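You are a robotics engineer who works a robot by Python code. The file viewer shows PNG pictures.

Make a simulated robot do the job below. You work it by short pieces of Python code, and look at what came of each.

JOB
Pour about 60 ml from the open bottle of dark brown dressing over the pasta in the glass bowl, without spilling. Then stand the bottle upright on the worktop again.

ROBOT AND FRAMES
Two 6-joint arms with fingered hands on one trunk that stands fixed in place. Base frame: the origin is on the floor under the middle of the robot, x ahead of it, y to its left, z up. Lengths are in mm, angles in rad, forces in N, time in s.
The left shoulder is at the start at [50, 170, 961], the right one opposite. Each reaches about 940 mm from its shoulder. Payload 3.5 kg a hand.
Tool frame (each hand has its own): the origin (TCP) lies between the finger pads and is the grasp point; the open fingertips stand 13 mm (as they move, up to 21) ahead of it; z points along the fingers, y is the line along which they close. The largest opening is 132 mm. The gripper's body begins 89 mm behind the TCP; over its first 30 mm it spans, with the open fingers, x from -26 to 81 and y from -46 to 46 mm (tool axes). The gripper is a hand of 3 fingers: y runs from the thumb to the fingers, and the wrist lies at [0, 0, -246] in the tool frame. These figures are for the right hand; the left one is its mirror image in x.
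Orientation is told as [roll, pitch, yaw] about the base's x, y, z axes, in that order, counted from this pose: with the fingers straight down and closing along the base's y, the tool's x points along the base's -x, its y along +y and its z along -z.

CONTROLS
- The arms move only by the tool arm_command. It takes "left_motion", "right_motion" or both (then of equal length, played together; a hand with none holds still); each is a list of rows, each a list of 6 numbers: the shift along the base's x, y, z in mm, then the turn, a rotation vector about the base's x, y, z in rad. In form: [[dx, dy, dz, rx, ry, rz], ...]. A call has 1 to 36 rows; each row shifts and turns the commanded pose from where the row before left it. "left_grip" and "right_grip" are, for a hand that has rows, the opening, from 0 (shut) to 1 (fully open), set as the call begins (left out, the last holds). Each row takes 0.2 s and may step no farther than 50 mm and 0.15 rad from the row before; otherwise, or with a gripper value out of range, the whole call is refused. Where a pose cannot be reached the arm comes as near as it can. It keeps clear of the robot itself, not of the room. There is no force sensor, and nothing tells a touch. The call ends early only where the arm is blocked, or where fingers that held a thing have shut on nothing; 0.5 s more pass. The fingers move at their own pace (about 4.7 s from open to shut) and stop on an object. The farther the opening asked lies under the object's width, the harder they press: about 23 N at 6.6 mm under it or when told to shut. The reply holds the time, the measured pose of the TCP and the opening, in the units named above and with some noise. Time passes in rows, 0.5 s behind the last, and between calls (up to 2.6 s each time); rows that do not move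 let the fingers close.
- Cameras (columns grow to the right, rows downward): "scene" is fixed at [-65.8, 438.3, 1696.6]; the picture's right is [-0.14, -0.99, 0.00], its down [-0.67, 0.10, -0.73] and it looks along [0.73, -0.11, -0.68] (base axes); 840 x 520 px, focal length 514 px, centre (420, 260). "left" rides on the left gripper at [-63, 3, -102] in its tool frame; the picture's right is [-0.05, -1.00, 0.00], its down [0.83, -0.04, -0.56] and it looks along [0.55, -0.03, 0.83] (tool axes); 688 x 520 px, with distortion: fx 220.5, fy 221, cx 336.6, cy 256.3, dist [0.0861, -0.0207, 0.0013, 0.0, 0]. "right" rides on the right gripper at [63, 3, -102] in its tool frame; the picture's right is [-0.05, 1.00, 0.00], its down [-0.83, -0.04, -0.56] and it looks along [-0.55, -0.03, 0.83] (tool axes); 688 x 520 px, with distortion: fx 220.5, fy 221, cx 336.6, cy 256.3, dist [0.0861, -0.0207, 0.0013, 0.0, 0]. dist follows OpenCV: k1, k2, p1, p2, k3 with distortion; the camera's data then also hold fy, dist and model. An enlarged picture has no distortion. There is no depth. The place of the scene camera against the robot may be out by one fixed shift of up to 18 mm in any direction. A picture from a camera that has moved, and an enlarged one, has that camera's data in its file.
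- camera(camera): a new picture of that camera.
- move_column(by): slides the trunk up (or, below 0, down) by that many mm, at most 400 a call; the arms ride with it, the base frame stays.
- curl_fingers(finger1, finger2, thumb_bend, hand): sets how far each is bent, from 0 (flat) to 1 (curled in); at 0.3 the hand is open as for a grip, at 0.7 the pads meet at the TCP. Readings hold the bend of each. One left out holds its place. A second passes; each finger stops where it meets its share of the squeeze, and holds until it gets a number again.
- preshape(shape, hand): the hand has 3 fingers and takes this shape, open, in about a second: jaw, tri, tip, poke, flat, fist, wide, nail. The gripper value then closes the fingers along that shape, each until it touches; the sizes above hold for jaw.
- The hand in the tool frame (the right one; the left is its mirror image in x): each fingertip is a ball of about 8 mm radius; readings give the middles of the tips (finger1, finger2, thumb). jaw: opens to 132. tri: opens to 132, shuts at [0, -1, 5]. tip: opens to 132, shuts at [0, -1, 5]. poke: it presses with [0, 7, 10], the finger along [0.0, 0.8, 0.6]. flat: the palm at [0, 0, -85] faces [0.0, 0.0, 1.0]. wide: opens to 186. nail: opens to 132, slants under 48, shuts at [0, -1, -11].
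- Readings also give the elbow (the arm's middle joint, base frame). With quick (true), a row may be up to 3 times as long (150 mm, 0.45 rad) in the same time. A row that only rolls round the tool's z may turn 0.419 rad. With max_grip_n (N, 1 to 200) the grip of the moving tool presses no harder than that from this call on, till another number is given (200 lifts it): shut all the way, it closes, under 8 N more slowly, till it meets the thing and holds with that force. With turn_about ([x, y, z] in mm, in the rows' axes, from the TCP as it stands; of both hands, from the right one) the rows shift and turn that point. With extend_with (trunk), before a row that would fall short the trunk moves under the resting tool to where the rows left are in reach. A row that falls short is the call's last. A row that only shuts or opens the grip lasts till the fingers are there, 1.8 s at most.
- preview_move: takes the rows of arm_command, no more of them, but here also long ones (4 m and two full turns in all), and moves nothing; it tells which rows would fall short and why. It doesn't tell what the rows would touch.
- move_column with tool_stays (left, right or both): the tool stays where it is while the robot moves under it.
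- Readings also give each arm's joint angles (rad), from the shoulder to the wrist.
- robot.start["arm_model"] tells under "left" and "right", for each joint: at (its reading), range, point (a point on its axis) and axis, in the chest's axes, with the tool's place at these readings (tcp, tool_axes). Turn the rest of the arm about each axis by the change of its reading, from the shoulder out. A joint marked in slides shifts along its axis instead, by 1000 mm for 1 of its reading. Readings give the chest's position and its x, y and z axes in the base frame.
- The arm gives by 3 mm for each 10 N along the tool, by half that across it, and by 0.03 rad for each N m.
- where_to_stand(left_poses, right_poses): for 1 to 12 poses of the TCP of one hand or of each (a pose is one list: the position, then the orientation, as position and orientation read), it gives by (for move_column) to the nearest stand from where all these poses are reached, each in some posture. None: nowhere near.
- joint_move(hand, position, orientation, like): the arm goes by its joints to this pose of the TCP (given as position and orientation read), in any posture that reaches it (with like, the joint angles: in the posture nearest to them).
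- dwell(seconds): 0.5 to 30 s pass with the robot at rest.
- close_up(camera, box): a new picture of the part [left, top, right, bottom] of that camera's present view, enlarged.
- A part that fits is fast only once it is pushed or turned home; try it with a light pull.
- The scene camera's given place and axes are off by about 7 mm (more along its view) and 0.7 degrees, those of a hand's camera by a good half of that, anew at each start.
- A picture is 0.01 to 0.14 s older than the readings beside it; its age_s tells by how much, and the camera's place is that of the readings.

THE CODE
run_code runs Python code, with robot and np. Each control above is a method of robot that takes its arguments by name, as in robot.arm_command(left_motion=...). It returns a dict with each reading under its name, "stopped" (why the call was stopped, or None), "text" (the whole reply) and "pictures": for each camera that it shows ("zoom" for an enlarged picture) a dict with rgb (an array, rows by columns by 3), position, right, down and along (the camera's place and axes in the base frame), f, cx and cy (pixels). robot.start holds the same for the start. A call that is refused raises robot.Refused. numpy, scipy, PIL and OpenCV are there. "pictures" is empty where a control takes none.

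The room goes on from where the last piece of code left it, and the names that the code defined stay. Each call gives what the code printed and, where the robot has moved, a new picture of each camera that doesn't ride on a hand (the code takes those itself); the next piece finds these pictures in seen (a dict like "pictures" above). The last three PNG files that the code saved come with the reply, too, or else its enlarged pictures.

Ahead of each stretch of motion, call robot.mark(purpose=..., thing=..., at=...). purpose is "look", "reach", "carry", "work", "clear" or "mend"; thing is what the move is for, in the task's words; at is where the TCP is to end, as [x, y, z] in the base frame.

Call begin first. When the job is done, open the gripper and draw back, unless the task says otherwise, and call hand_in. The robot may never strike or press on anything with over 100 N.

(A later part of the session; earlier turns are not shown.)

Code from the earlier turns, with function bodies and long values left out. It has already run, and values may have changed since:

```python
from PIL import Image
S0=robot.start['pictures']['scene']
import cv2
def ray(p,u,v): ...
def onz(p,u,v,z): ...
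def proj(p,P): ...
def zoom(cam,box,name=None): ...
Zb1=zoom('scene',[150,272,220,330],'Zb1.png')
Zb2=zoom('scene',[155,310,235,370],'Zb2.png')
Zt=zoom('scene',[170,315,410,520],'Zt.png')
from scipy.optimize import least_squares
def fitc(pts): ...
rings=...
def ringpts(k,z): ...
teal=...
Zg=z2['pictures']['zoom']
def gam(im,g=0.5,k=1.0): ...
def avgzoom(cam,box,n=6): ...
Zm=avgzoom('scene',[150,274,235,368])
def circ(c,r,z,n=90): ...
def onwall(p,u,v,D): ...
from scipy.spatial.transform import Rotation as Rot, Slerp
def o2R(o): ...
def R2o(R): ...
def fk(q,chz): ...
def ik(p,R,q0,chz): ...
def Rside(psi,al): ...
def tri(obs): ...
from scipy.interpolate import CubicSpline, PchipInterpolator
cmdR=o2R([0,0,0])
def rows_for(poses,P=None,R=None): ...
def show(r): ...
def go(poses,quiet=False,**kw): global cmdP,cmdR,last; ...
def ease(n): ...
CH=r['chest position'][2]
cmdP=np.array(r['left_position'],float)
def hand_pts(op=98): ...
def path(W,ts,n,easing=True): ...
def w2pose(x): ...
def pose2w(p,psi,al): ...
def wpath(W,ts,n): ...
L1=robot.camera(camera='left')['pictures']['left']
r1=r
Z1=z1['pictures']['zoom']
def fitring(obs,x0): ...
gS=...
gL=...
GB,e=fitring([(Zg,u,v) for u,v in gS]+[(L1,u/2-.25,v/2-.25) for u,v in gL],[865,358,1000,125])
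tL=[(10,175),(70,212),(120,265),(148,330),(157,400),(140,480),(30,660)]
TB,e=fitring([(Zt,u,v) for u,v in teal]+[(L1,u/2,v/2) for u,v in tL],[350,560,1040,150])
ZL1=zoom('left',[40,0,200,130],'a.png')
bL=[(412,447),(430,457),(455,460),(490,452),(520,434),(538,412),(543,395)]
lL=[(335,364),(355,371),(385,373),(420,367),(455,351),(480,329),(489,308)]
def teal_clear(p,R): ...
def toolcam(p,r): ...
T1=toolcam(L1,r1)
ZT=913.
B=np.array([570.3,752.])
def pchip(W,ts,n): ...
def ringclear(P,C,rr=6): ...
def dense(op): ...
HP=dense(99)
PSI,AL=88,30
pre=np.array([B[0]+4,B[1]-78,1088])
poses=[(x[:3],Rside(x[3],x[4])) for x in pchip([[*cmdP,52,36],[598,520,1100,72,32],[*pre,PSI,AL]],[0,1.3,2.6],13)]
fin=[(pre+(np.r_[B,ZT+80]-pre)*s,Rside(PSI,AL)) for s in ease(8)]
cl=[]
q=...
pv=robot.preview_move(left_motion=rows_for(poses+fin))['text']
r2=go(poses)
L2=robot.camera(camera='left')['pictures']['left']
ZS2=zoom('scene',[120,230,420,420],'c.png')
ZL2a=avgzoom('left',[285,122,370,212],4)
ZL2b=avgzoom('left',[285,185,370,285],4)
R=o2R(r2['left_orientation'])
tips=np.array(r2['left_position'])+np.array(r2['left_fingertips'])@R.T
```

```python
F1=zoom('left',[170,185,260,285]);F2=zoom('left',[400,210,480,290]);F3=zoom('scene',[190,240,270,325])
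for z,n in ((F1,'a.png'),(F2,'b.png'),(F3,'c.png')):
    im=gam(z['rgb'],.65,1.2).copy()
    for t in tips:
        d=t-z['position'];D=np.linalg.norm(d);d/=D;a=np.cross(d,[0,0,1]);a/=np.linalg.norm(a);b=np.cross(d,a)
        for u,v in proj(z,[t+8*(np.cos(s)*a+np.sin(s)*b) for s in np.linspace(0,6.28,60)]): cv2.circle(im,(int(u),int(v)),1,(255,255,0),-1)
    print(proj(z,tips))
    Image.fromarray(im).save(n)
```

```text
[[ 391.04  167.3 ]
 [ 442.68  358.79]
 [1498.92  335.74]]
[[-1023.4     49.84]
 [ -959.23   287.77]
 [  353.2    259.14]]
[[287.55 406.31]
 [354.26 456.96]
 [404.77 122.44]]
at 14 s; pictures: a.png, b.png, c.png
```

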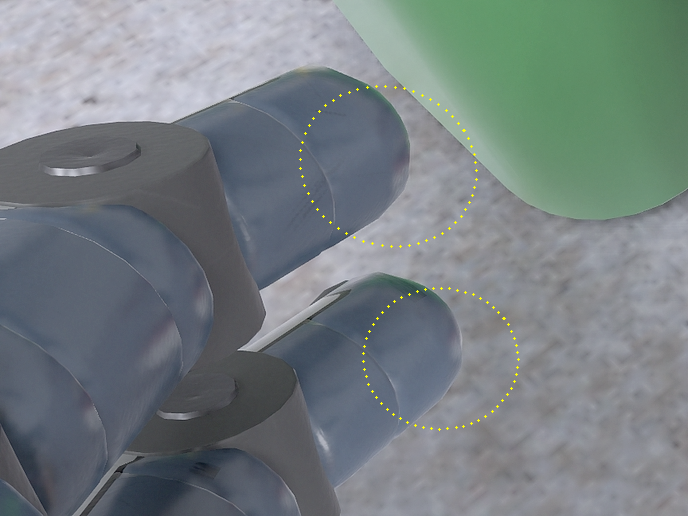

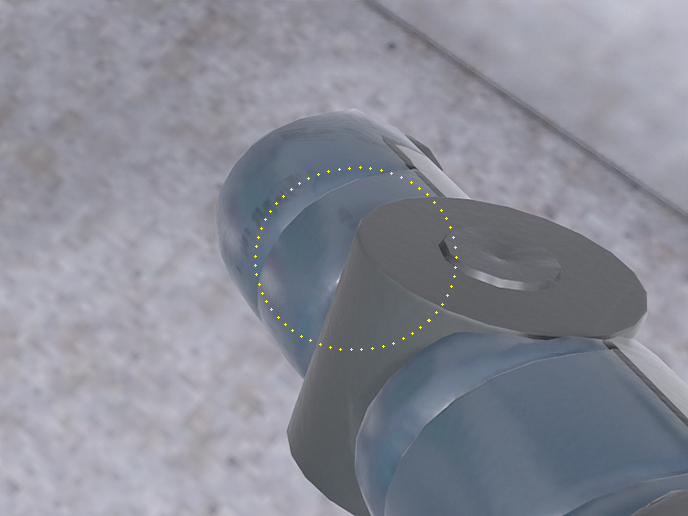

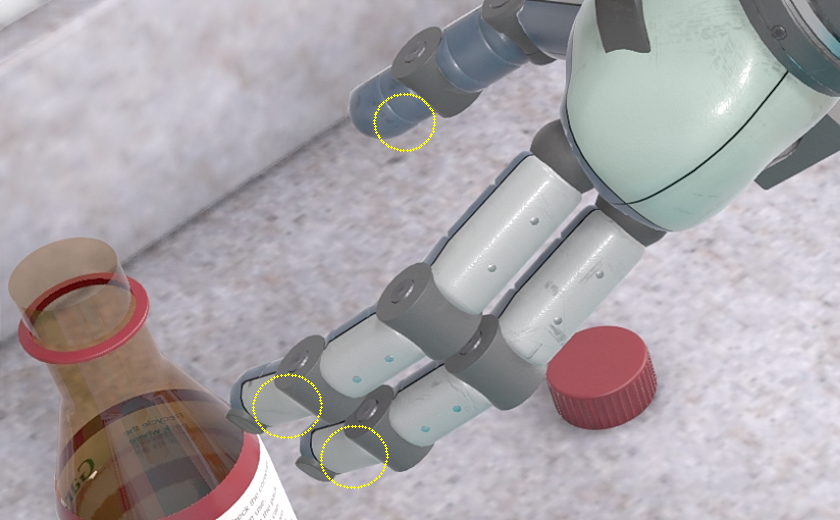

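```python
def h2(l): return [(u/2-.25,v/2-.25) for u,v in l]
def corr(p,x,r=None):
    M=np.eye(3) if r is None else o2R(r['left_orientation'])
    Q=Rot.from_rotvec(M@x[3:]).as_matrix();q=dict(p);q['position']=p['position']+M@x[:3]
    for k in ('right','down','along'): q[k]=Q@p[k]
    return q
ringobs={
'top':[(Zb1,None,rings['top'][0][1]),(ZL2a,r2,h2([(442,235),(470,155),(560,95),(675,73),(790,93),(880,150),(925,240),(900,315),(820,373),(690,398),(555,368),(475,315)]))],
'lab1':[(Zb1,None,rings['lab1'][0][1]),(ZL2b,r2,h2([(440,388),(490,446),(590,497),(685,511),(790,495),(880,444),(935,370),(860,145),(780,87),(685,69),(590,88),(520,135)]))],
'lab0':[(Zb2,None,rings['lab0'][0][1]),(ZL1,r1,lL),(ZL2b,r2,h2([(505,810),(560,853),(620,876),(685,884),(750,876),(810,850),(870,800)]))],
'base':[(Zb2,None,rings['base'][0][1]),(ZL1,r1,bL),(ZL2b,r2,h2([(560,932),(620,961),(690,970),(760,958),(820,925)]))],
'band':[(Zb2,None,[(225,140),(260,163),(300,170),(350,165),(400,150),(450,117),(485,75),(497,35)]),(ZL2b,r2,h2([(430,445),(490,514),(590,565),(685,577),(780,565),(880,512),(940,440)]))],
}
ptobs=[[(Z1,None,651,161),(L1,r1,251.5,106),(L2,r2,423.7,329)],
 [(Zb2,None,502,265),(ZL1,r1,293,286),(ZL2b,r2,248.3,358.3)],
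 [(Zb2,None,537,345),(ZL1,r1,360,367),(ZL2b,r2,257,404.5)],
 [(Zg,None,482,197),(L1,r1,571.5,164)],[(Zg,None,492,171),(L1,r1,591,157)],[(S0,None,364,317),(L1,r1,277,239)]]
known=[(F1,r2,324,148,0),(F1,r2,386,343,1),(F2,r2,318,205,2),(F3,None,264,402,0),(F3,None,333,452,1),(F3,None,379,108,2)]
RK=list(ringobs)
def unpack(x): return x[:6],x[6:12],x[12:14],x[14:24].reshape(5,2),x[24:28],x[28:].reshape(-1,3)
def res(x):
    xs,xl,c,hr,gb,P=unpack(x);C=lambda p,r: corr(p,xs) if r is None else corr(p,xl,r)
    o=[*(xs[:3]/10),*(xs[3:]/.01),*(xl[:3]/3),*(xl[3:]/.005)]
    for k,(z,rad) in zip(RK,hr):
        for p,r,l in ringobs[k]:
            q=C(p,r);o+=[(np.linalg.norm(onz(q,u,v,z)[:2]-c)-rad)/(2 if r is r1 else .5) for u,v in l]
    for X,ob in zip(P,ptobs):
        for p,r,u,v in ob:
            q=C(p,r);o+=list(np.cross(X-q['position'],ray(q,u,v))/1.2)
    for p,r,u,v,i in known:
        q=C(p,r);o+=list(np.cross(tips[i]-q['position'],ray(q,u,v))/1.2)
    for p,r,l in ((Zg,None,gS),(L1,r1,h2(gL))):
        q=C(p,r);o+=[(np.linalg.norm(onz(q,u,v,gb[2])[:2]-gb[:2])-gb[3])/3 for u,v in l]
    return np.array(o)
x0=np.r_[np.zeros(12),B,1100,13.7,1027,25,947,27.5,915,26,1018,27,GB,np.ravel([tri([(p,u,v) for p,r,u,v in ob])[0] for ob in ptobs])]
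s=least_squares(res,x0,x_scale='jac');XS,XL,Bc,HR,GB2,P=unpack(s.x)
print(XS[:3],np.degrees(XS[3:]),XL[:3],np.degrees(XL[3:]),Bc,dict(zip(RK,HR)),GB2,P,s.fun.std(),sep='\n')
q=corr(ZL2b,XL,r2)
for u,v in h2([(685,181),(600,193),(770,191),(520,237),(850,222)]):
    f=lambda z: np.linalg.norm(onz(q,u,v,z[0])[:2]-Bc)-26.8
    print('level',least_squares(f,[1000]).x)
cS=lambda p: corr(p,XS)
print('teal',fitring([(cS(Zt),u,v) for u,v in teal]+[(corr(L1,XL,r1),u/2,v/2) for u,v in tL]+[(corr(L2,XL,r2),u/2,v/2) for u,v in ((40,481),(180,493),(400,655),(428,760),(428,900))],TB))
```

```text
[ 18.04  -0.51 -16.7 ]
[-0.   0.2  0.1]
[ 3.61 -5.23  2.39]
[-0.15  0.1   0.34]
[572.82 746.75]
{'top': array([1094.44,   13.25]), 'lab1': array([1022.29,   24.56]), 'lab0': array([945.39,  27.62]), 'base': array([913.29,  26.48]), 'band': array([1014.32,   26.49])}
[ 845.26  362.32 1005.23  116.97]
[[ 685.06  655.88  926.61]
 [ 553.39  727.06  972.16]
 [ 553.49  727.56  946.82]
 [ 863.85  321.62  999.27]
 [ 871.84  316.17 1007.43]
 [ 603.    451.59  932.03]]
0.5584322249223113
level [1004.07]
level [1003.76]
level [1004.49]
level [1002.16]
level [1005.29]
teal (array([ 363.43,  557.68, 1026.95,  151.99]), np.float64(1.41))
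at 14 s; pictures: none, as the robot has not moved
```

```python
TB=np.array([363.4,557.7,1029,153]);ZT=910.5
G=np.array([573.3,748.5,991.])
fin=[(pre+(G-pre)*np.array([s,s,s**1.25]),Rside(PSI,AL)) for s in ease(9)]
print([round(ringclear(p+HP@R.T,TB)) for p,R in fin],teal_clear(*fin[-1]))
pv=robot.preview_move(left_motion=rows_for(fin))['text'];print(pv)
assert pv.startswith('every row')
robot.mark(purpose='reach',thing='bottle of dark brown dressing',at=G.tolist())
r3=go(fin)
L3=robot.camera(camera='left')['pictures']['left']
Image.fromarray(L3['rgb']).resize((1376,1040),Image.LANCZOS).save('a.png')
ZS3=zoom('scene',[120,230,420,420],'c.png')
```

```text
[37, 34, 29, 23, 17, 19, 23, 19, 19] (np.float64(90.0), np.float64(71.0))
every row is in reach
left fingertips at the last pose, as now bent (base frame): [[515.0, 761.0, 1001.0], [515.0, 750.0, 979.0], [632.0, 750.0, 991.0]]
t 16.3 stopped None pos [573.7, 748.5, 992.8] ori [-0.001, -1.047, 1.537] open 99.2 q [0.616, 1.419, 0.0, 0.22, -1.03, -0.932, 2.93] chest [0.3, 0.9, 1212.3]
at 16 s; pictures: scene, a.png, c.png
```

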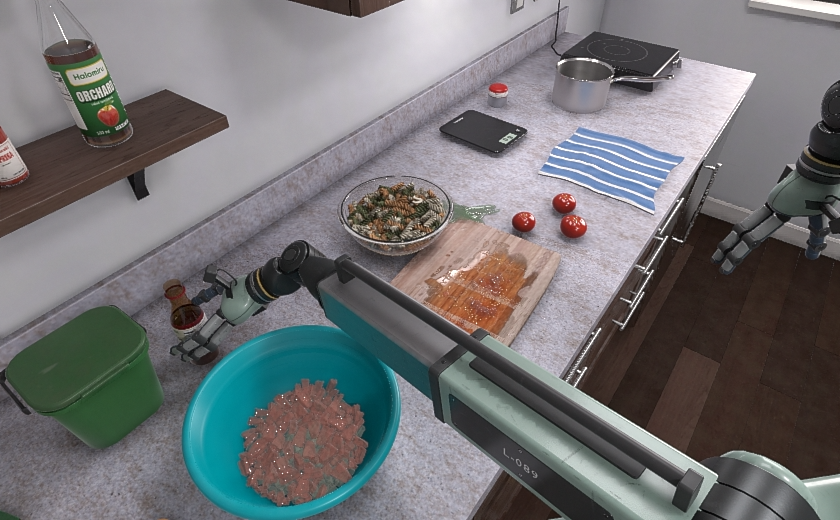

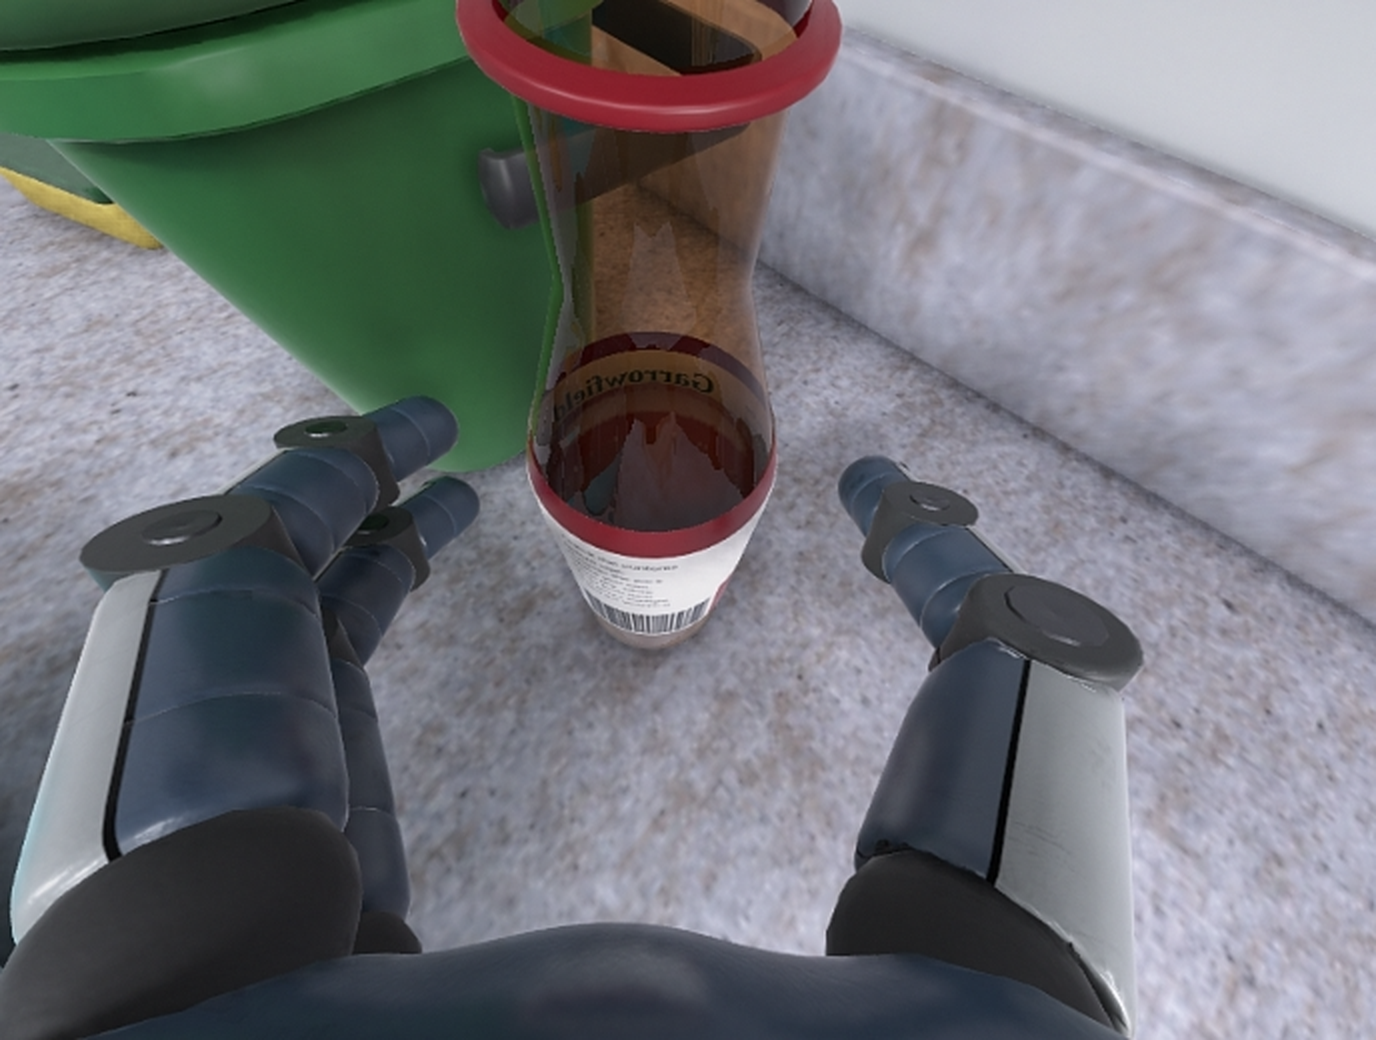

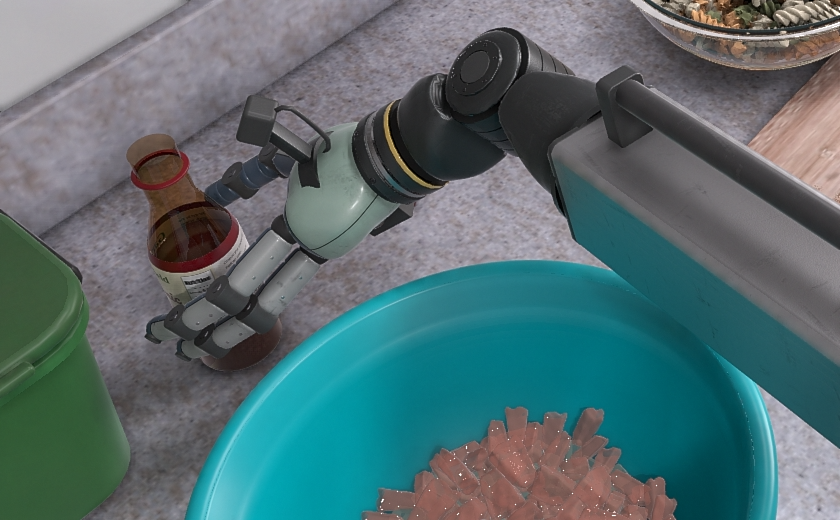

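```python
ZL3=avgzoom('left',[220,0,440,330],4)
ZL3b=avgzoom('left',[250,140,400,330],4)
robot.mark(purpose='reach',thing='bottle of dark brown dressing',at=G.tolist())
r4=go([(G,cmdR)]*2,left_grip=0.0)
print(r4['text'])
L4=robot.camera(camera='left')['pictures']['left']
Image.fromarray(L4['rgb']).resize((1376,1040),Image.LANCZOS).save('a.png')
ZS4=zoom('scene',[140,265,280,375],'c.png')
```

```text
t 19.5 stopped None pos [573.3, 748.4, 992.6] ori [0.001, -1.047, 1.536] open 47.3 q [0.616, 1.419, 0.0, 0.22, -1.028, -0.932, 2.929] chest [0.2, 0.9, 1212.3]
time: 19.5
left_position: [573.3, 748.4, 992.6]
left_orientation: [0.001, -1.047, 1.536]
left_opening: 47.3
left_shape: jaw
left_bend: [0.62, 0.6, 0.51]
left_fingertips: [[-12.1, 20.6, 3.8], [11.9, 24.9, 4.6], [0.1, -39.8, 4.1]]
left_joint angles: [0.616, 1.419, 0.0, 0.22, -1.028, -0.932, 2.929]
left_elbow: [485.1, 477.3, 1130.7]
right_position: [440.2, -169.9, 1148.1]
right_orientation: [0.001, 0.002, 0.0]
right_opening: 131.8
right_shape: jaw
right_bend: [0.3, 0.3, 0.3]
right_fingertips: [[10.8, 74.1, 4.9], [-12.2, 74.1, 5.0], [-0.4, -74.6, 3.9]]
right_joint angles: [0.0, 2.009, 0.0, 0.012, 0.0, -2.007, -1.571]
right_elbow: [350.4, -170.5, 1350.9]
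left joints allow a turn about the tool's z of: [5.934, 0.0]
trunk travel left (down, up): [-701.0, 9.0]
chest position: [0.2, 0.9, 1212.3]
chest axes: [[1.0, 0.0, 0.0], [0.0, 1.0, -0.0005], [0.0, 0.0005, 1.0]]
at 20 s; pictures: scene, a.png, c.png
```

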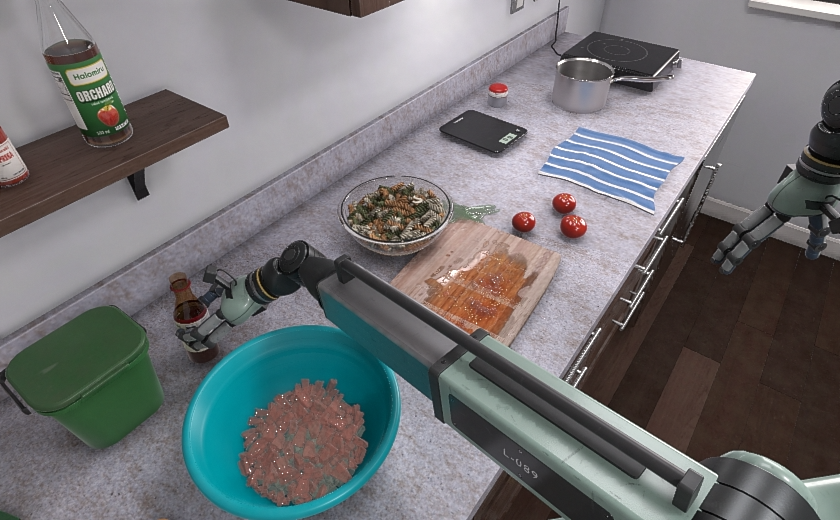

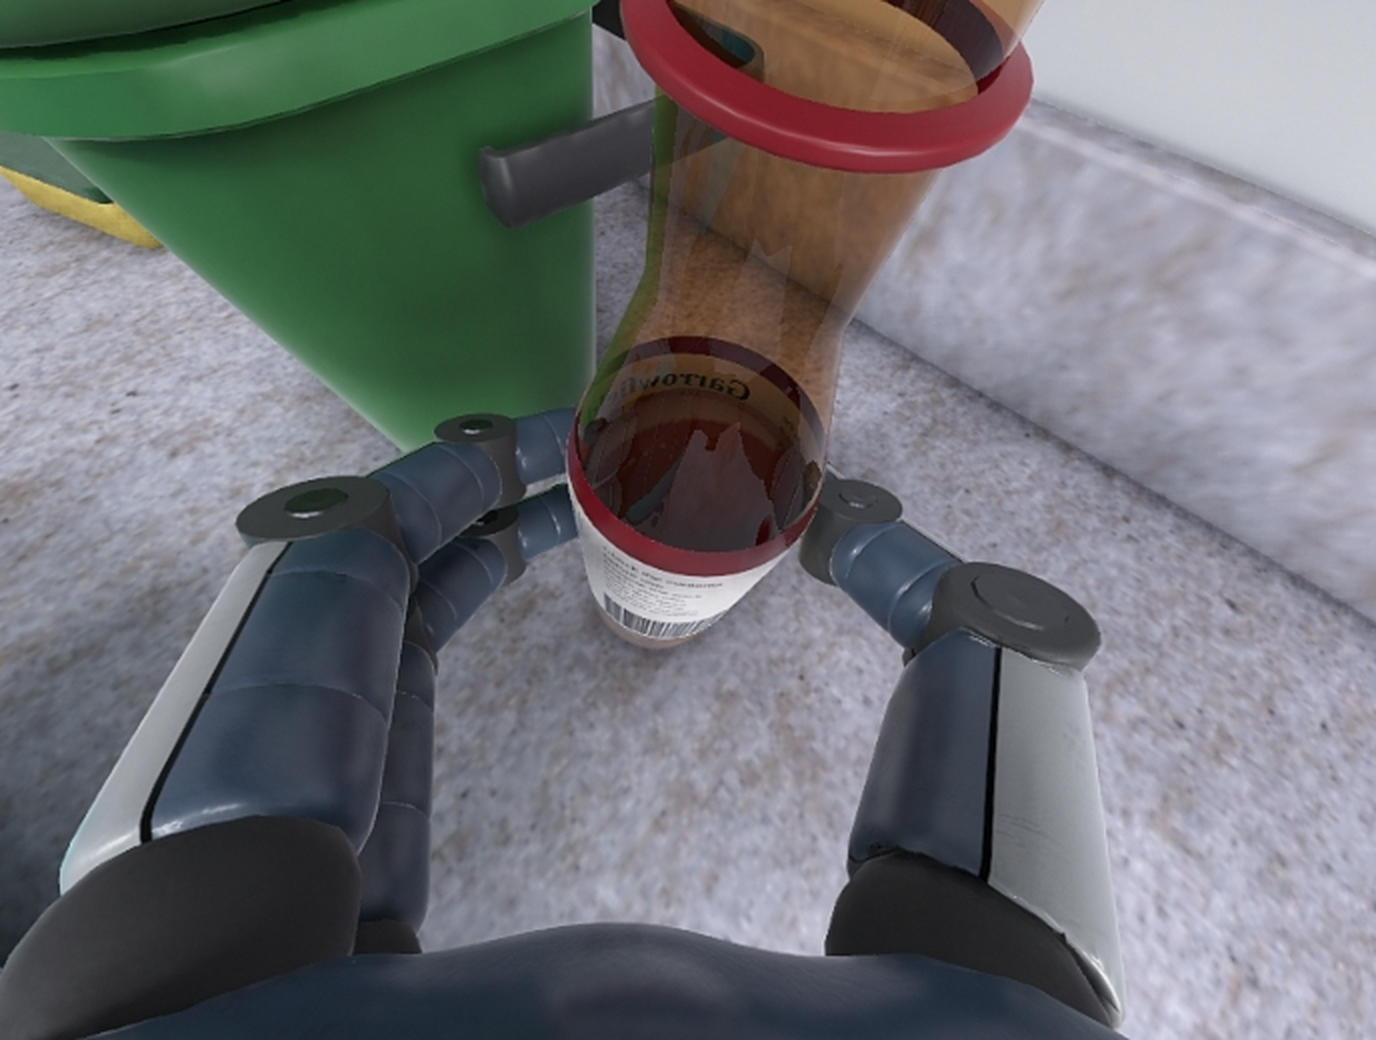

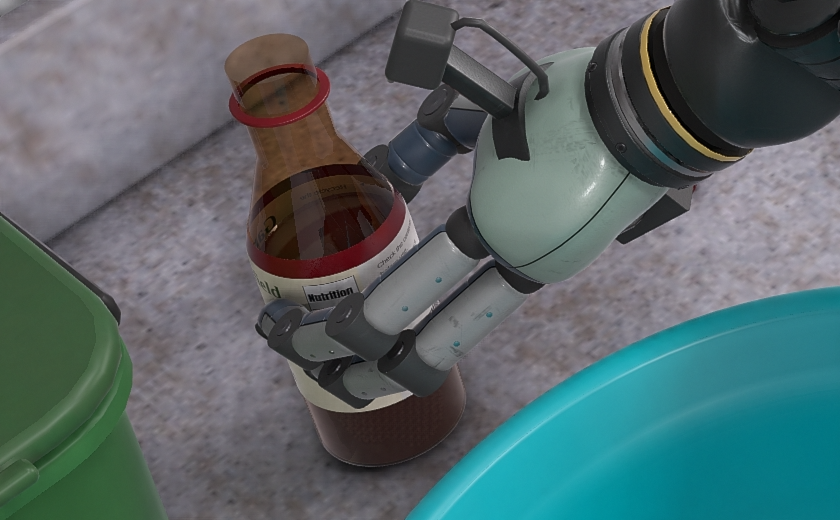

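```python
def sil(p,base,ax,prof):
    # tangent points of each ring seen from camera (approx. with local slope)
    out=[];h=prof[:,0];rr=prof[:,1];sl=np.gradient(rr,h)
    for hi,ri,si in zip(h,rr,sl):
        c=base+ax*hi;d=p['position']-c;dz=d@ax;e=d-dz*ax;D=np.linalg.norm(e);e/=D;f=np.cross(ax,e)
        cs=(ri+si*dz)/D
        if abs(cs)<1:
            sn=np.sqrt(1-cs*cs);out+=[c+ri*(cs*e+sn*f),c+ri*(cs*e-sn*f)]
    return proj(p,out)
def ring3(base,ax,h,r,n=120):
    a=np.cross(ax,[0.1,1,0.05]);a/=np.linalg.norm(a);b=np.cross(ax,a);t=np.linspace(0,2*np.pi,n,endpoint=False)
    return base+ax*h+r*(np.outer(np.cos(t),a)+np.outer(np.sin(t),b))
def dots(im,uv,col,s=2):
    for u,v in uv:
        if abs(u)<5000 and abs(v)<5000: cv2.circle(im,(int(round((u+.5)*s-.5)),int(round((v+.5)*s-.5))),1,col,-1)
def big(z,g=.6,k=1.3,s=2): return cv2.resize(gam(z['rgb'],g,k),None,fx=s,fy=s,interpolation=cv2.INTER_CUBIC)
PH=[0,3,6,92,98,103.8,111.8,128,146,184];PR=[23,26.5,27.4,27.4,27.1,26.3,24.4,19.3,13.3,13.25]
hh=np.arange(0,184.1,1.5);prof=np.c_[hh,np.interp(hh,PH,PR)]
b0=np.r_[Bc,ZT];up=np.array([0,0,1.])
for z,n in ((corr(ZL3,XL,r3),'a.png'),(cS(Zm),'b.png'),(corr(ZL2b,XL,r2),'c.png')):
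    im=big(z);dots(im,sil(z,b0,up,prof),(255,255,0))
    for zz,rad in HR: dots(im,proj(z,ring3(b0,up,zz-ZT,rad,60)),(0,255,255))
    Image.fromarray(im[:,350:1050] if n!='b.png' else im[:,450:1200]).save(n)
```

```text
at 20 s; pictures: a.png, b.png, c.png
```

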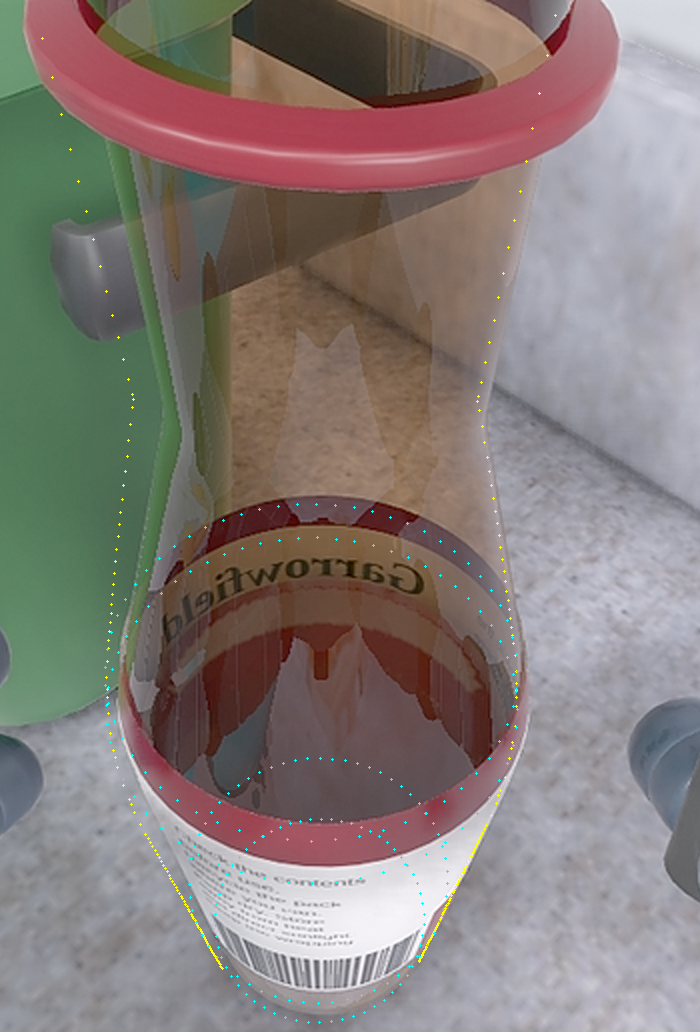

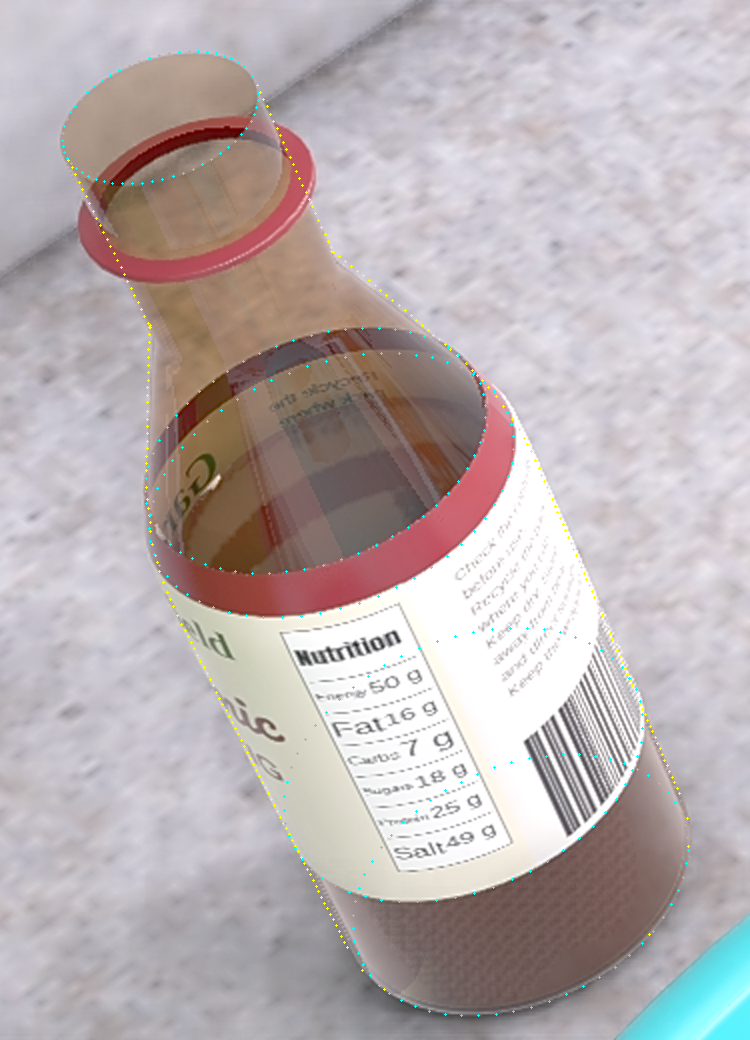

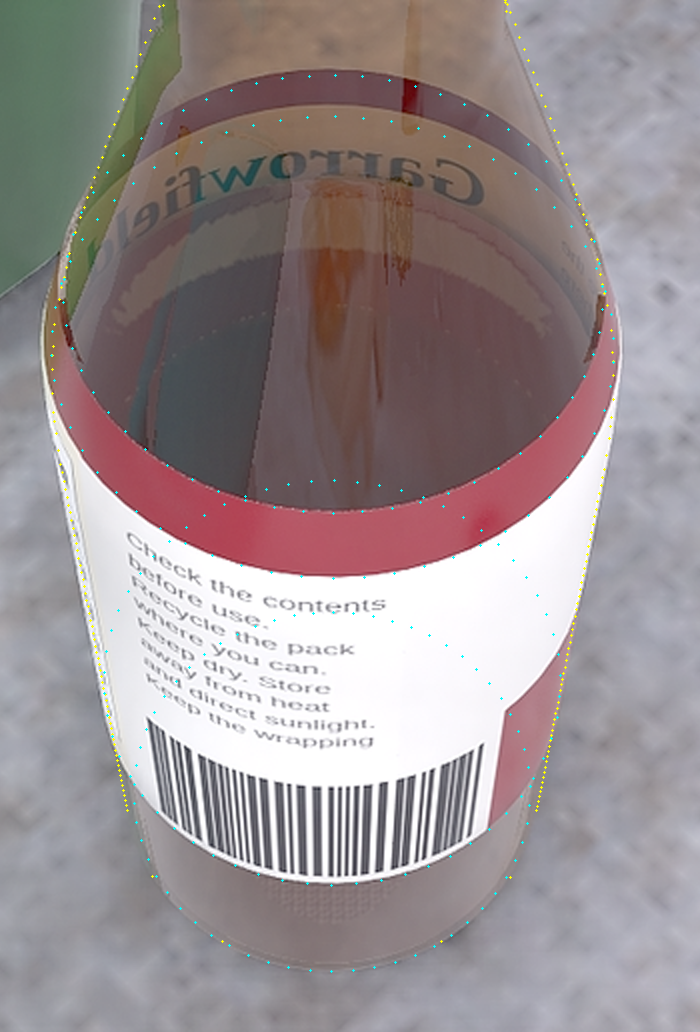

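```python
from scipy.ndimage import map_coordinates, gaussian_filter
SHP=dict(l0h=34.9,l0r=27.6,bh=104.5,br=26.7,l1h=111.8,l1r=24.5,th=184.,tr=13.1,ch=166.8,cR=14.9,ca=1.6)
def feats(p,base,ax,S,kind):
    # returns list of 3D points and tangents, in a frame tied to the view direction
    e=p['position']-base;e=e-(e@ax)*ax;e/=np.linalg.norm(e);f=np.cross(ax,e);P=[];T=[]
    def ring(h,r,ts):
        for t in np.radians(ts):
            P.append(base+ax*h+r*(np.cos(t)*e+np.sin(t)*f));T.append(-np.sin(t)*e+np.cos(t)*f)
    D=np.linalg.norm(np.cross(p['position']-base,ax));lim=np.degrees(np.arccos(min(.95,27.6/D)))
    ring(S['l0h'],S['l0r'],np.linspace(-lim+8,lim-8,24))
    ring(S['bh'],S['br'],np.linspace(-72,72,24))
    ring(S['l1h'],S['l1r'],np.linspace(-72,72,24))
    if kind!='side':
        ring(S['l1h'],S['l1r'],np.linspace(125,235,16));ring(S['bh'],S['br'],np.linspace(140,220,10))
    if kind!='hand': ring(S['th'],S['tr'],np.linspace(0,360,30,endpoint=False))
    for t in np.radians(np.linspace(-105,105,36)):
        u=np.cos(t)*e+np.sin(t)*f;tt=-np.sin(t)*e+np.cos(t)*f;c=base+ax*S['ch']+S['cR']*u
        n=np.cross(tt,c-p['position']);n/=np.linalg.norm(n)
        if n@np.cross(tt,base+ax*S['ch']-p['position'])<0:n=-n
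        if n@(c-(base+ax*S['ch']))<0:n=-n
        P.append(c+S['ca']*n);T.append(tt)
    cs=S['tr']/D
    for h in np.linspace(149,158,6):
        for sg in (-1,1): P.append(base+ax*h+S['tr']*(cs*e+sg*np.sqrt(1-cs*cs)*f));T.append(ax)
    return np.array(P),np.array(T)
def edges(p,P,T,w):
    if '_sm' not in p: p['_sm']=gaussian_filter(gam(p['rgb'],.7).astype(float),(1,1,0))
    uv=proj(p,P);t=proj(p,P+T*.05)-uv;t/=np.linalg.norm(t,axis=1)[:,None];n=np.c_[-t[:,1],t[:,0]]
    s=np.arange(-w,w+.01,.25);X=uv[:,None]+n[:,None]*s[None,:,None]
    v=np.stack([map_coordinates(p['_sm'][...,c],[X[...,1],X[...,0]],order=1,mode='nearest') for c in range(3)],-1)
    g=np.linalg.norm(np.gradient(gaussian_filter(v,(0,2,0)),axis=1),axis=2);i=(g*np.exp(-(s/w)**2*.7)).argmax(1)
    H,Wd=p['rgb'].shape[:2];ok=(uv[:,0]>3)&(uv[:,0]<Wd-4)&(uv[:,1]>3)&(uv[:,1]<H-4)&(g.max(1)>.6)
    return X[np.arange(len(i)),i],n,ok
def pose_from(x,base,ax):
    a=np.cross(ax,[.1,1,.05]);a/=np.linalg.norm(a);b=np.cross(ax,a);n=ax+(x[3]*a+x[4]*b)/100;n/=np.linalg.norm(n)
    return base+ax*110+x[:3]-n*110,n
def fitpose(views,base,ax,ws=(14,8,4,3)):
    for w in ws:
        E=[edges(p,*feats(p,base,ax,SHP,k),w) for p,k in views]
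        def f(x):
            b,a=pose_from(x,base,ax)
            return np.concatenate([(((proj(p,feats(p,b,a,SHP,k)[0])-X)*n).sum(1))[ok] for (p,k),(X,n,ok) in zip(views,E)]+[x*.05])
        s=least_squares(f,np.zeros(5),loss='cauchy',f_scale=w/4);base,ax=pose_from(s.x,base,ax)
    return base,ax,np.median(abs(s.fun))
def overlay(p,base,ax,k,name):
    im=big(p);dots(im,proj(p,feats(p,base,ax,SHP,k)[0]),(0,255,255));Image.fromarray(im).save(name)
V3=corr(ZL3,XL,r3);V3b=corr(ZL3b,XL,r3)
b3,a3,e=fitpose([(V3,'hand'),(V3b,'hand')],b0+[1.3,1,0],up);print(b3,a3*57.3,e)
groups=[([(cS(Zb1),'far'),(cS(Zb2),'far')],b0,up),([(corr(ZL2a,XL,r2),'far'),(corr(ZL2b,XL,r2),'far')],b0,up),([(V3,'hand'),(V3b,'hand')],b3,a3)]
keys=[k for k in SHP if k not in('l0h','th')]
for w in (8,4,3):
    E=[[edges(p,*feats(p,b,a,SHP,k),w) for p,k in vs] for vs,b,a in groups]
    def f(x):
        S=dict(SHP);S.update(zip(keys,x[15:]));o=[]
        for i,((vs,b,a),EE) in enumerate(zip(groups,E)):
            b,a=pose_from(x[5*i:5*i+5],b,a);o.append(a[:2]*57.3/.15)
            o+=[(((proj(p,feats(p,b,a,S,k)[0])-X)*n).sum(1))[ok] for (p,k),(X,n,ok) in zip(vs,EE)]
        return np.concatenate(o+[x[:15]*.05])
    s=least_squares(f,np.r_[np.zeros(15),[SHP[k] for k in keys]],loss='cauchy',f_scale=w/4)
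    SHP.update(zip(keys,s.x[15:]));groups=[(vs,*pose_from(s.x[5*i:5*i+5],b,a)) for i,(vs,b,a) in enumerate(groups)]
print({k:round(float(v),2) for k,v in SHP.items()},np.median(abs(s.fun)))
for (vs,b,a),n in zip(groups,'bca'): print(b+110*a,a*57.3);overlay(vs[0][0],b,a,vs[0][1],n+'.png')
```

```text
[574.29 748.9  910.1 ] [ 0.01 -0.02 57.3 ] 0.22232069125028892
{'l0h': 34.9, 'l0r': 28.02, 'bh': 104.36, 'br': 27.29, 'l1h': 111.86, 'l1r': 25.07, 'th': 184.0, 'tr': 13.5, 'ch': 167.22, 'cR': 15.45, 'ca': 1.07} 0.14887035809464363
[ 579.42  750.08 1013.37] [ 0.37  0.36 57.3 ]
[ 572.68  748.08 1019.33] [-0.02  0.18 57.3 ]
[ 574.29  750.02 1018.6 ] [-0.04  0.25 57.3 ]
at 20 s; pictures: b.png, c.png, a.png
```

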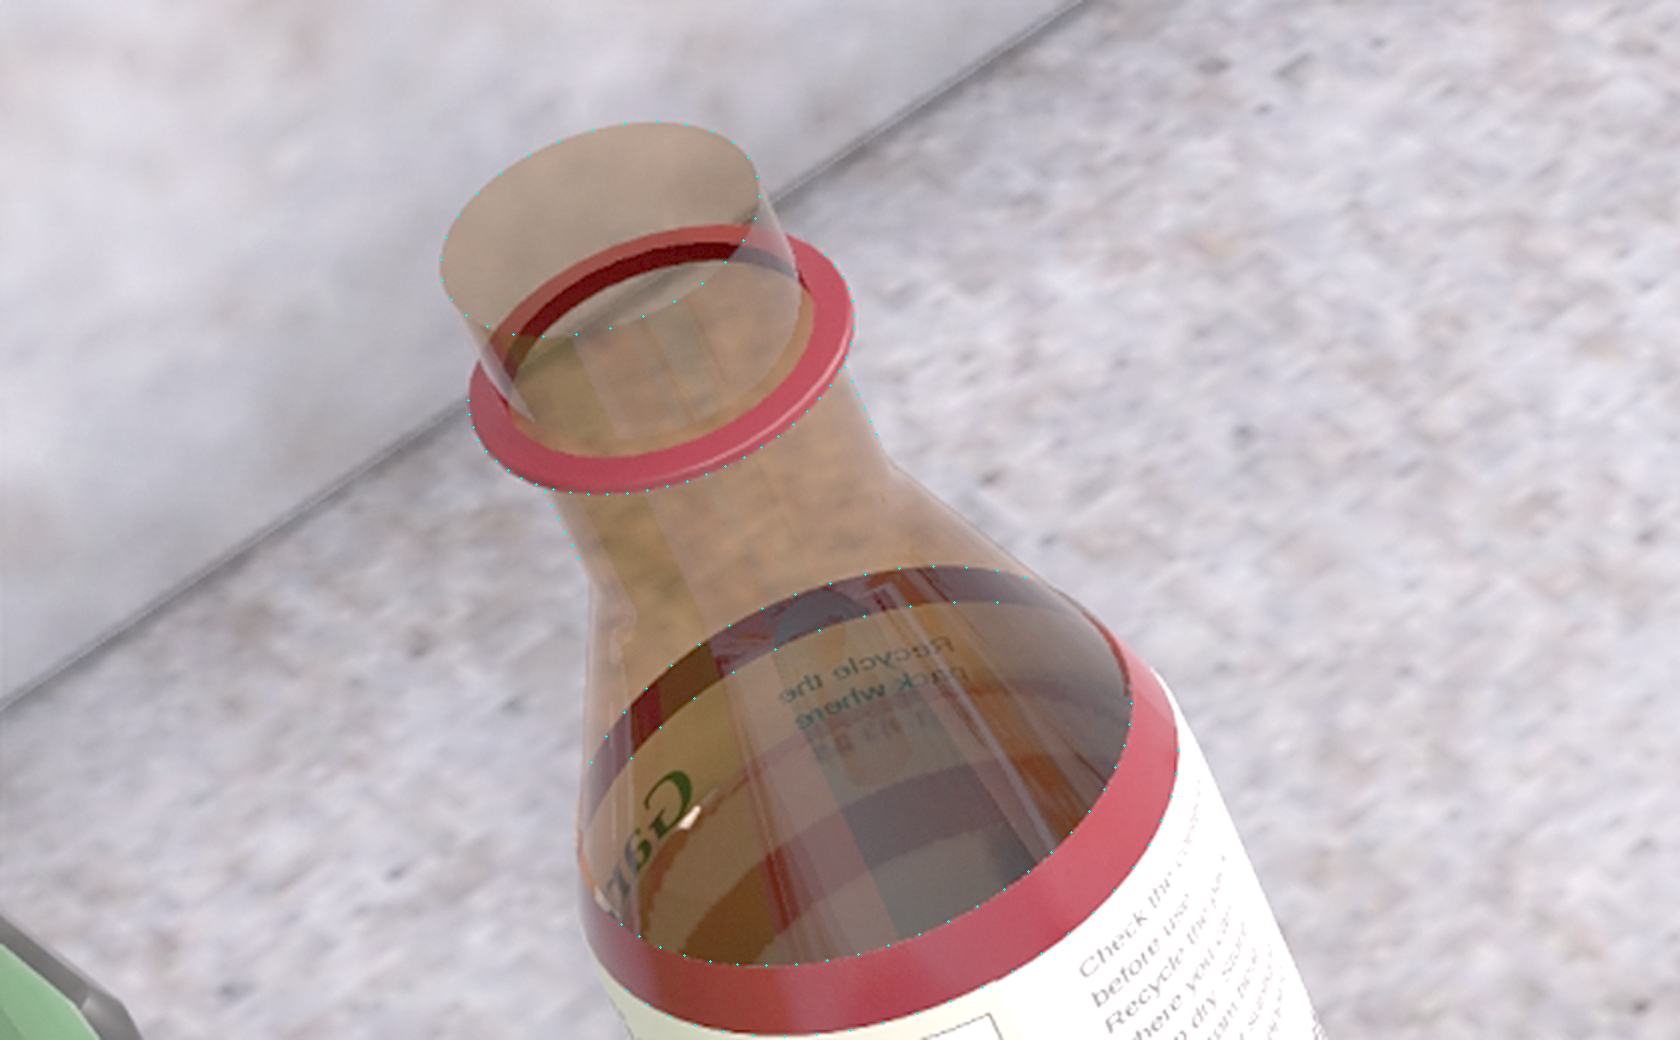

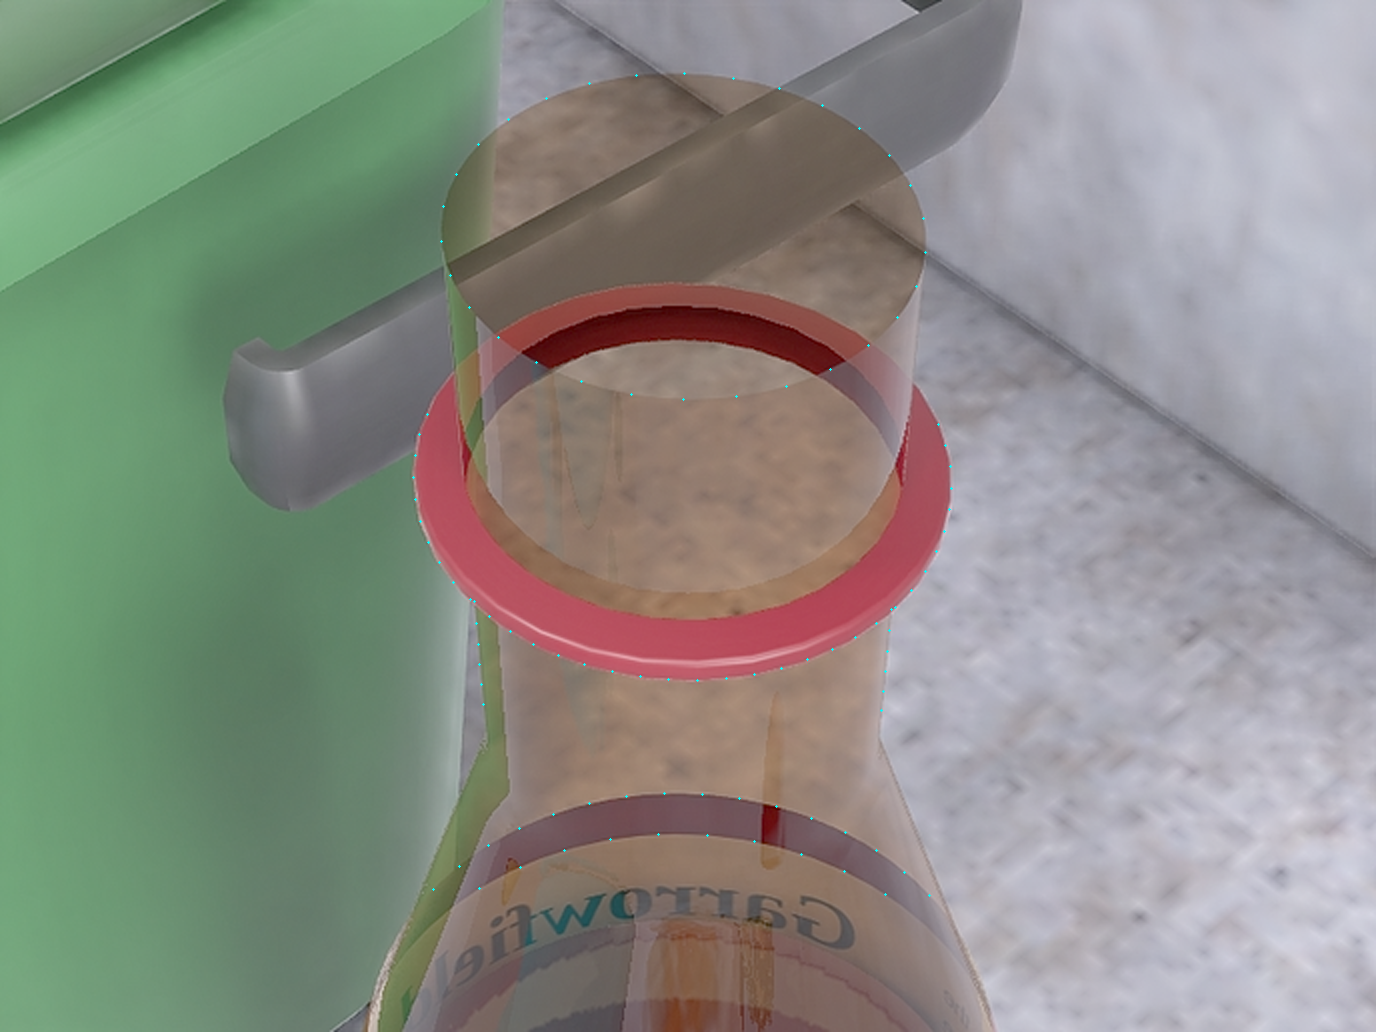

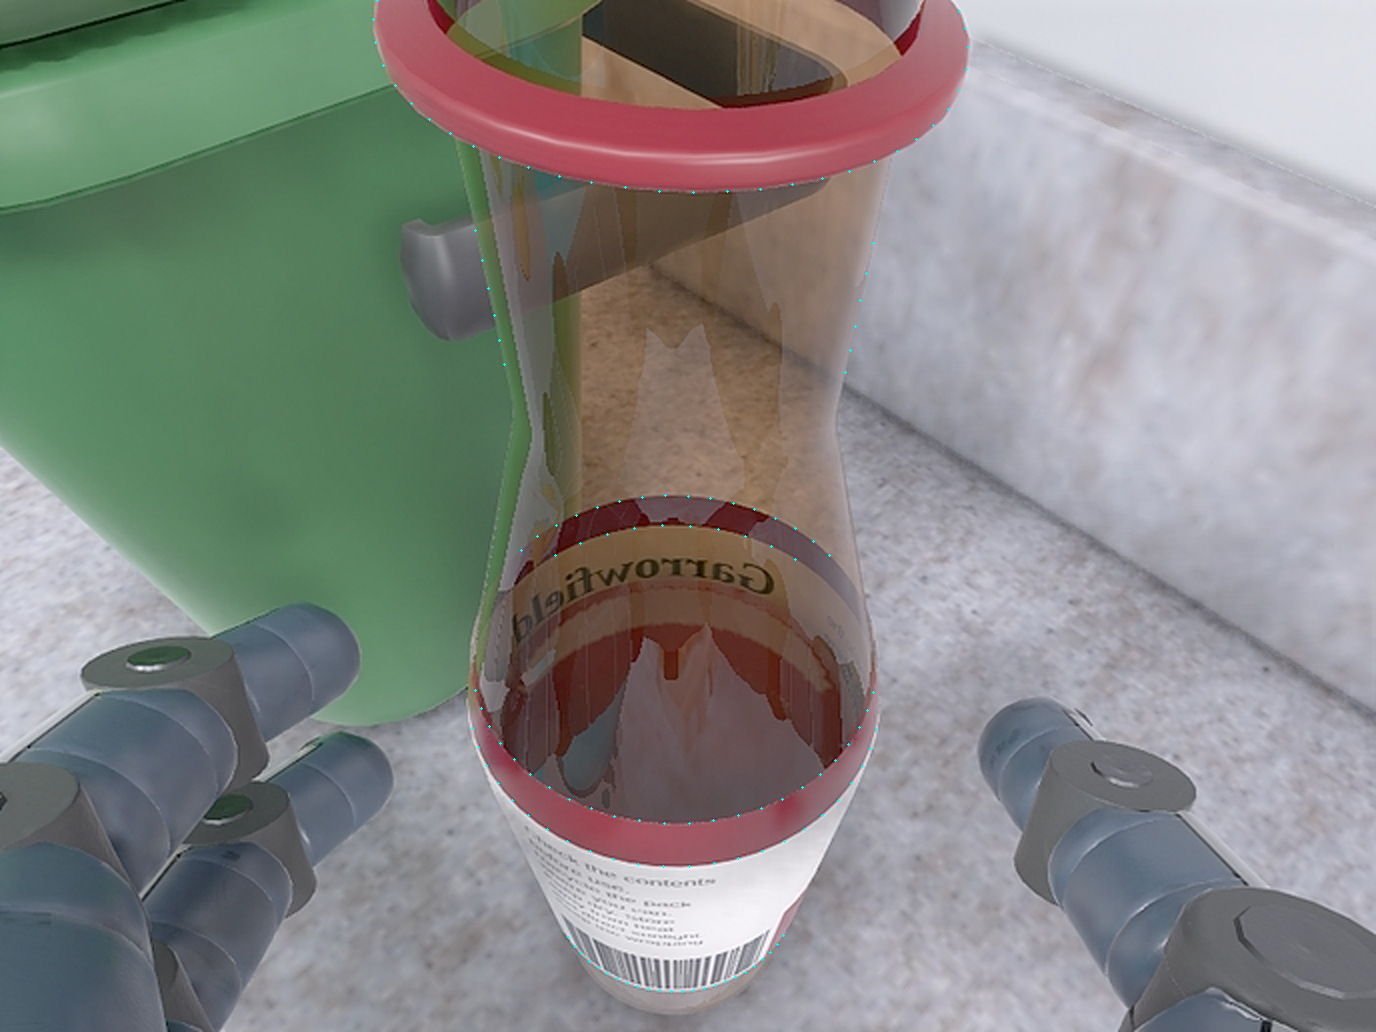

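```python
def inhand(r,b,a):
    R=o2R(r['left_orientation']);return R.T@(b-np.array(r['left_position'])),R.T@a
def inbase(r,bt,at):
    R=o2R(r['left_orientation']);return np.array(r['left_position'])+R@bt,R@at
V4=corr(avgzoom('left',[270,0,530,335],2),XL,r4)
a=np.array([.09,-.02,1]);a/=np.linalg.norm(a)
b4,a4,e=fitpose([(V4,'hand')],np.array([574,750,911.]),a,ws=(30,20,14,8,4,3));overlay(V4,b4,a4,'hand','a.png')
print(b4,a4*57.3,e)
print('scene',[x*k for x,k in zip(fitpose([(cS(ZS4),'far')],b4+[5,0,-5],a4),(1,57.3,1))])
BT,AT=inhand(r4,b4,a4);print(BT,AT)
PH=[1.5,3,6,96,100,104.4,111.9,120,130,145.5,184];PR=np.array([24,26.5,27.7,27.7,27.6,27.0,24.8,22.2,18.8,13.5,13.5])
def vol(theta,head=0,wall=.7):
    # volume (ml) under a level 'head' mm above the lowest lip point at tilt theta (deg)
    h=np.arange(1.75,184,.5);r=np.interp(h,PH,PR)-wall;t=np.radians(theta)
    zl=184*np.cos(t)-r[-1]*np.sin(t)+head;d=np.clip((zl-h*np.cos(t))/np.sin(t)/r,-1,1)
    return (r*r*(np.arcsin(d)+np.pi/2+d*np.sqrt(1-d*d))).sum()*.5/1000
def vup(l,wall=.7):
    h=np.arange(1.55,l,.1);return (np.pi*(np.interp(h,PH,PR)-wall)**2).sum()*.1/1000
print('V0',vup(94),'cap',vup(184))
print({t:round(vol(t)) for t in range(72,90)})
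```

```text
[575.55 749.32 910.38] [ 4.25 -1.77 57.11] 0.19815365085411904
scene [array([580.35, 749.54, 904.67]), array([ 4.68, -1.65, 57.08]), np.float64(0.1857178914623186)]
[70.7  -2.26 41.99] [-0.85 -0.07 -0.52]
V0 210.95188695775147 cap 306.55602580846113
{72: 268, 73: 263, 74: 257, 75: 250, 76: 242, 77: 233, 78: 222, 79: 210, 80: 196, 81: 183, 82: 168, 83: 154, 84: 139, 85: 125, 86: 111, 87: 96, 88: 82, 89: 69}
at 20 s; pictures: a.png
```

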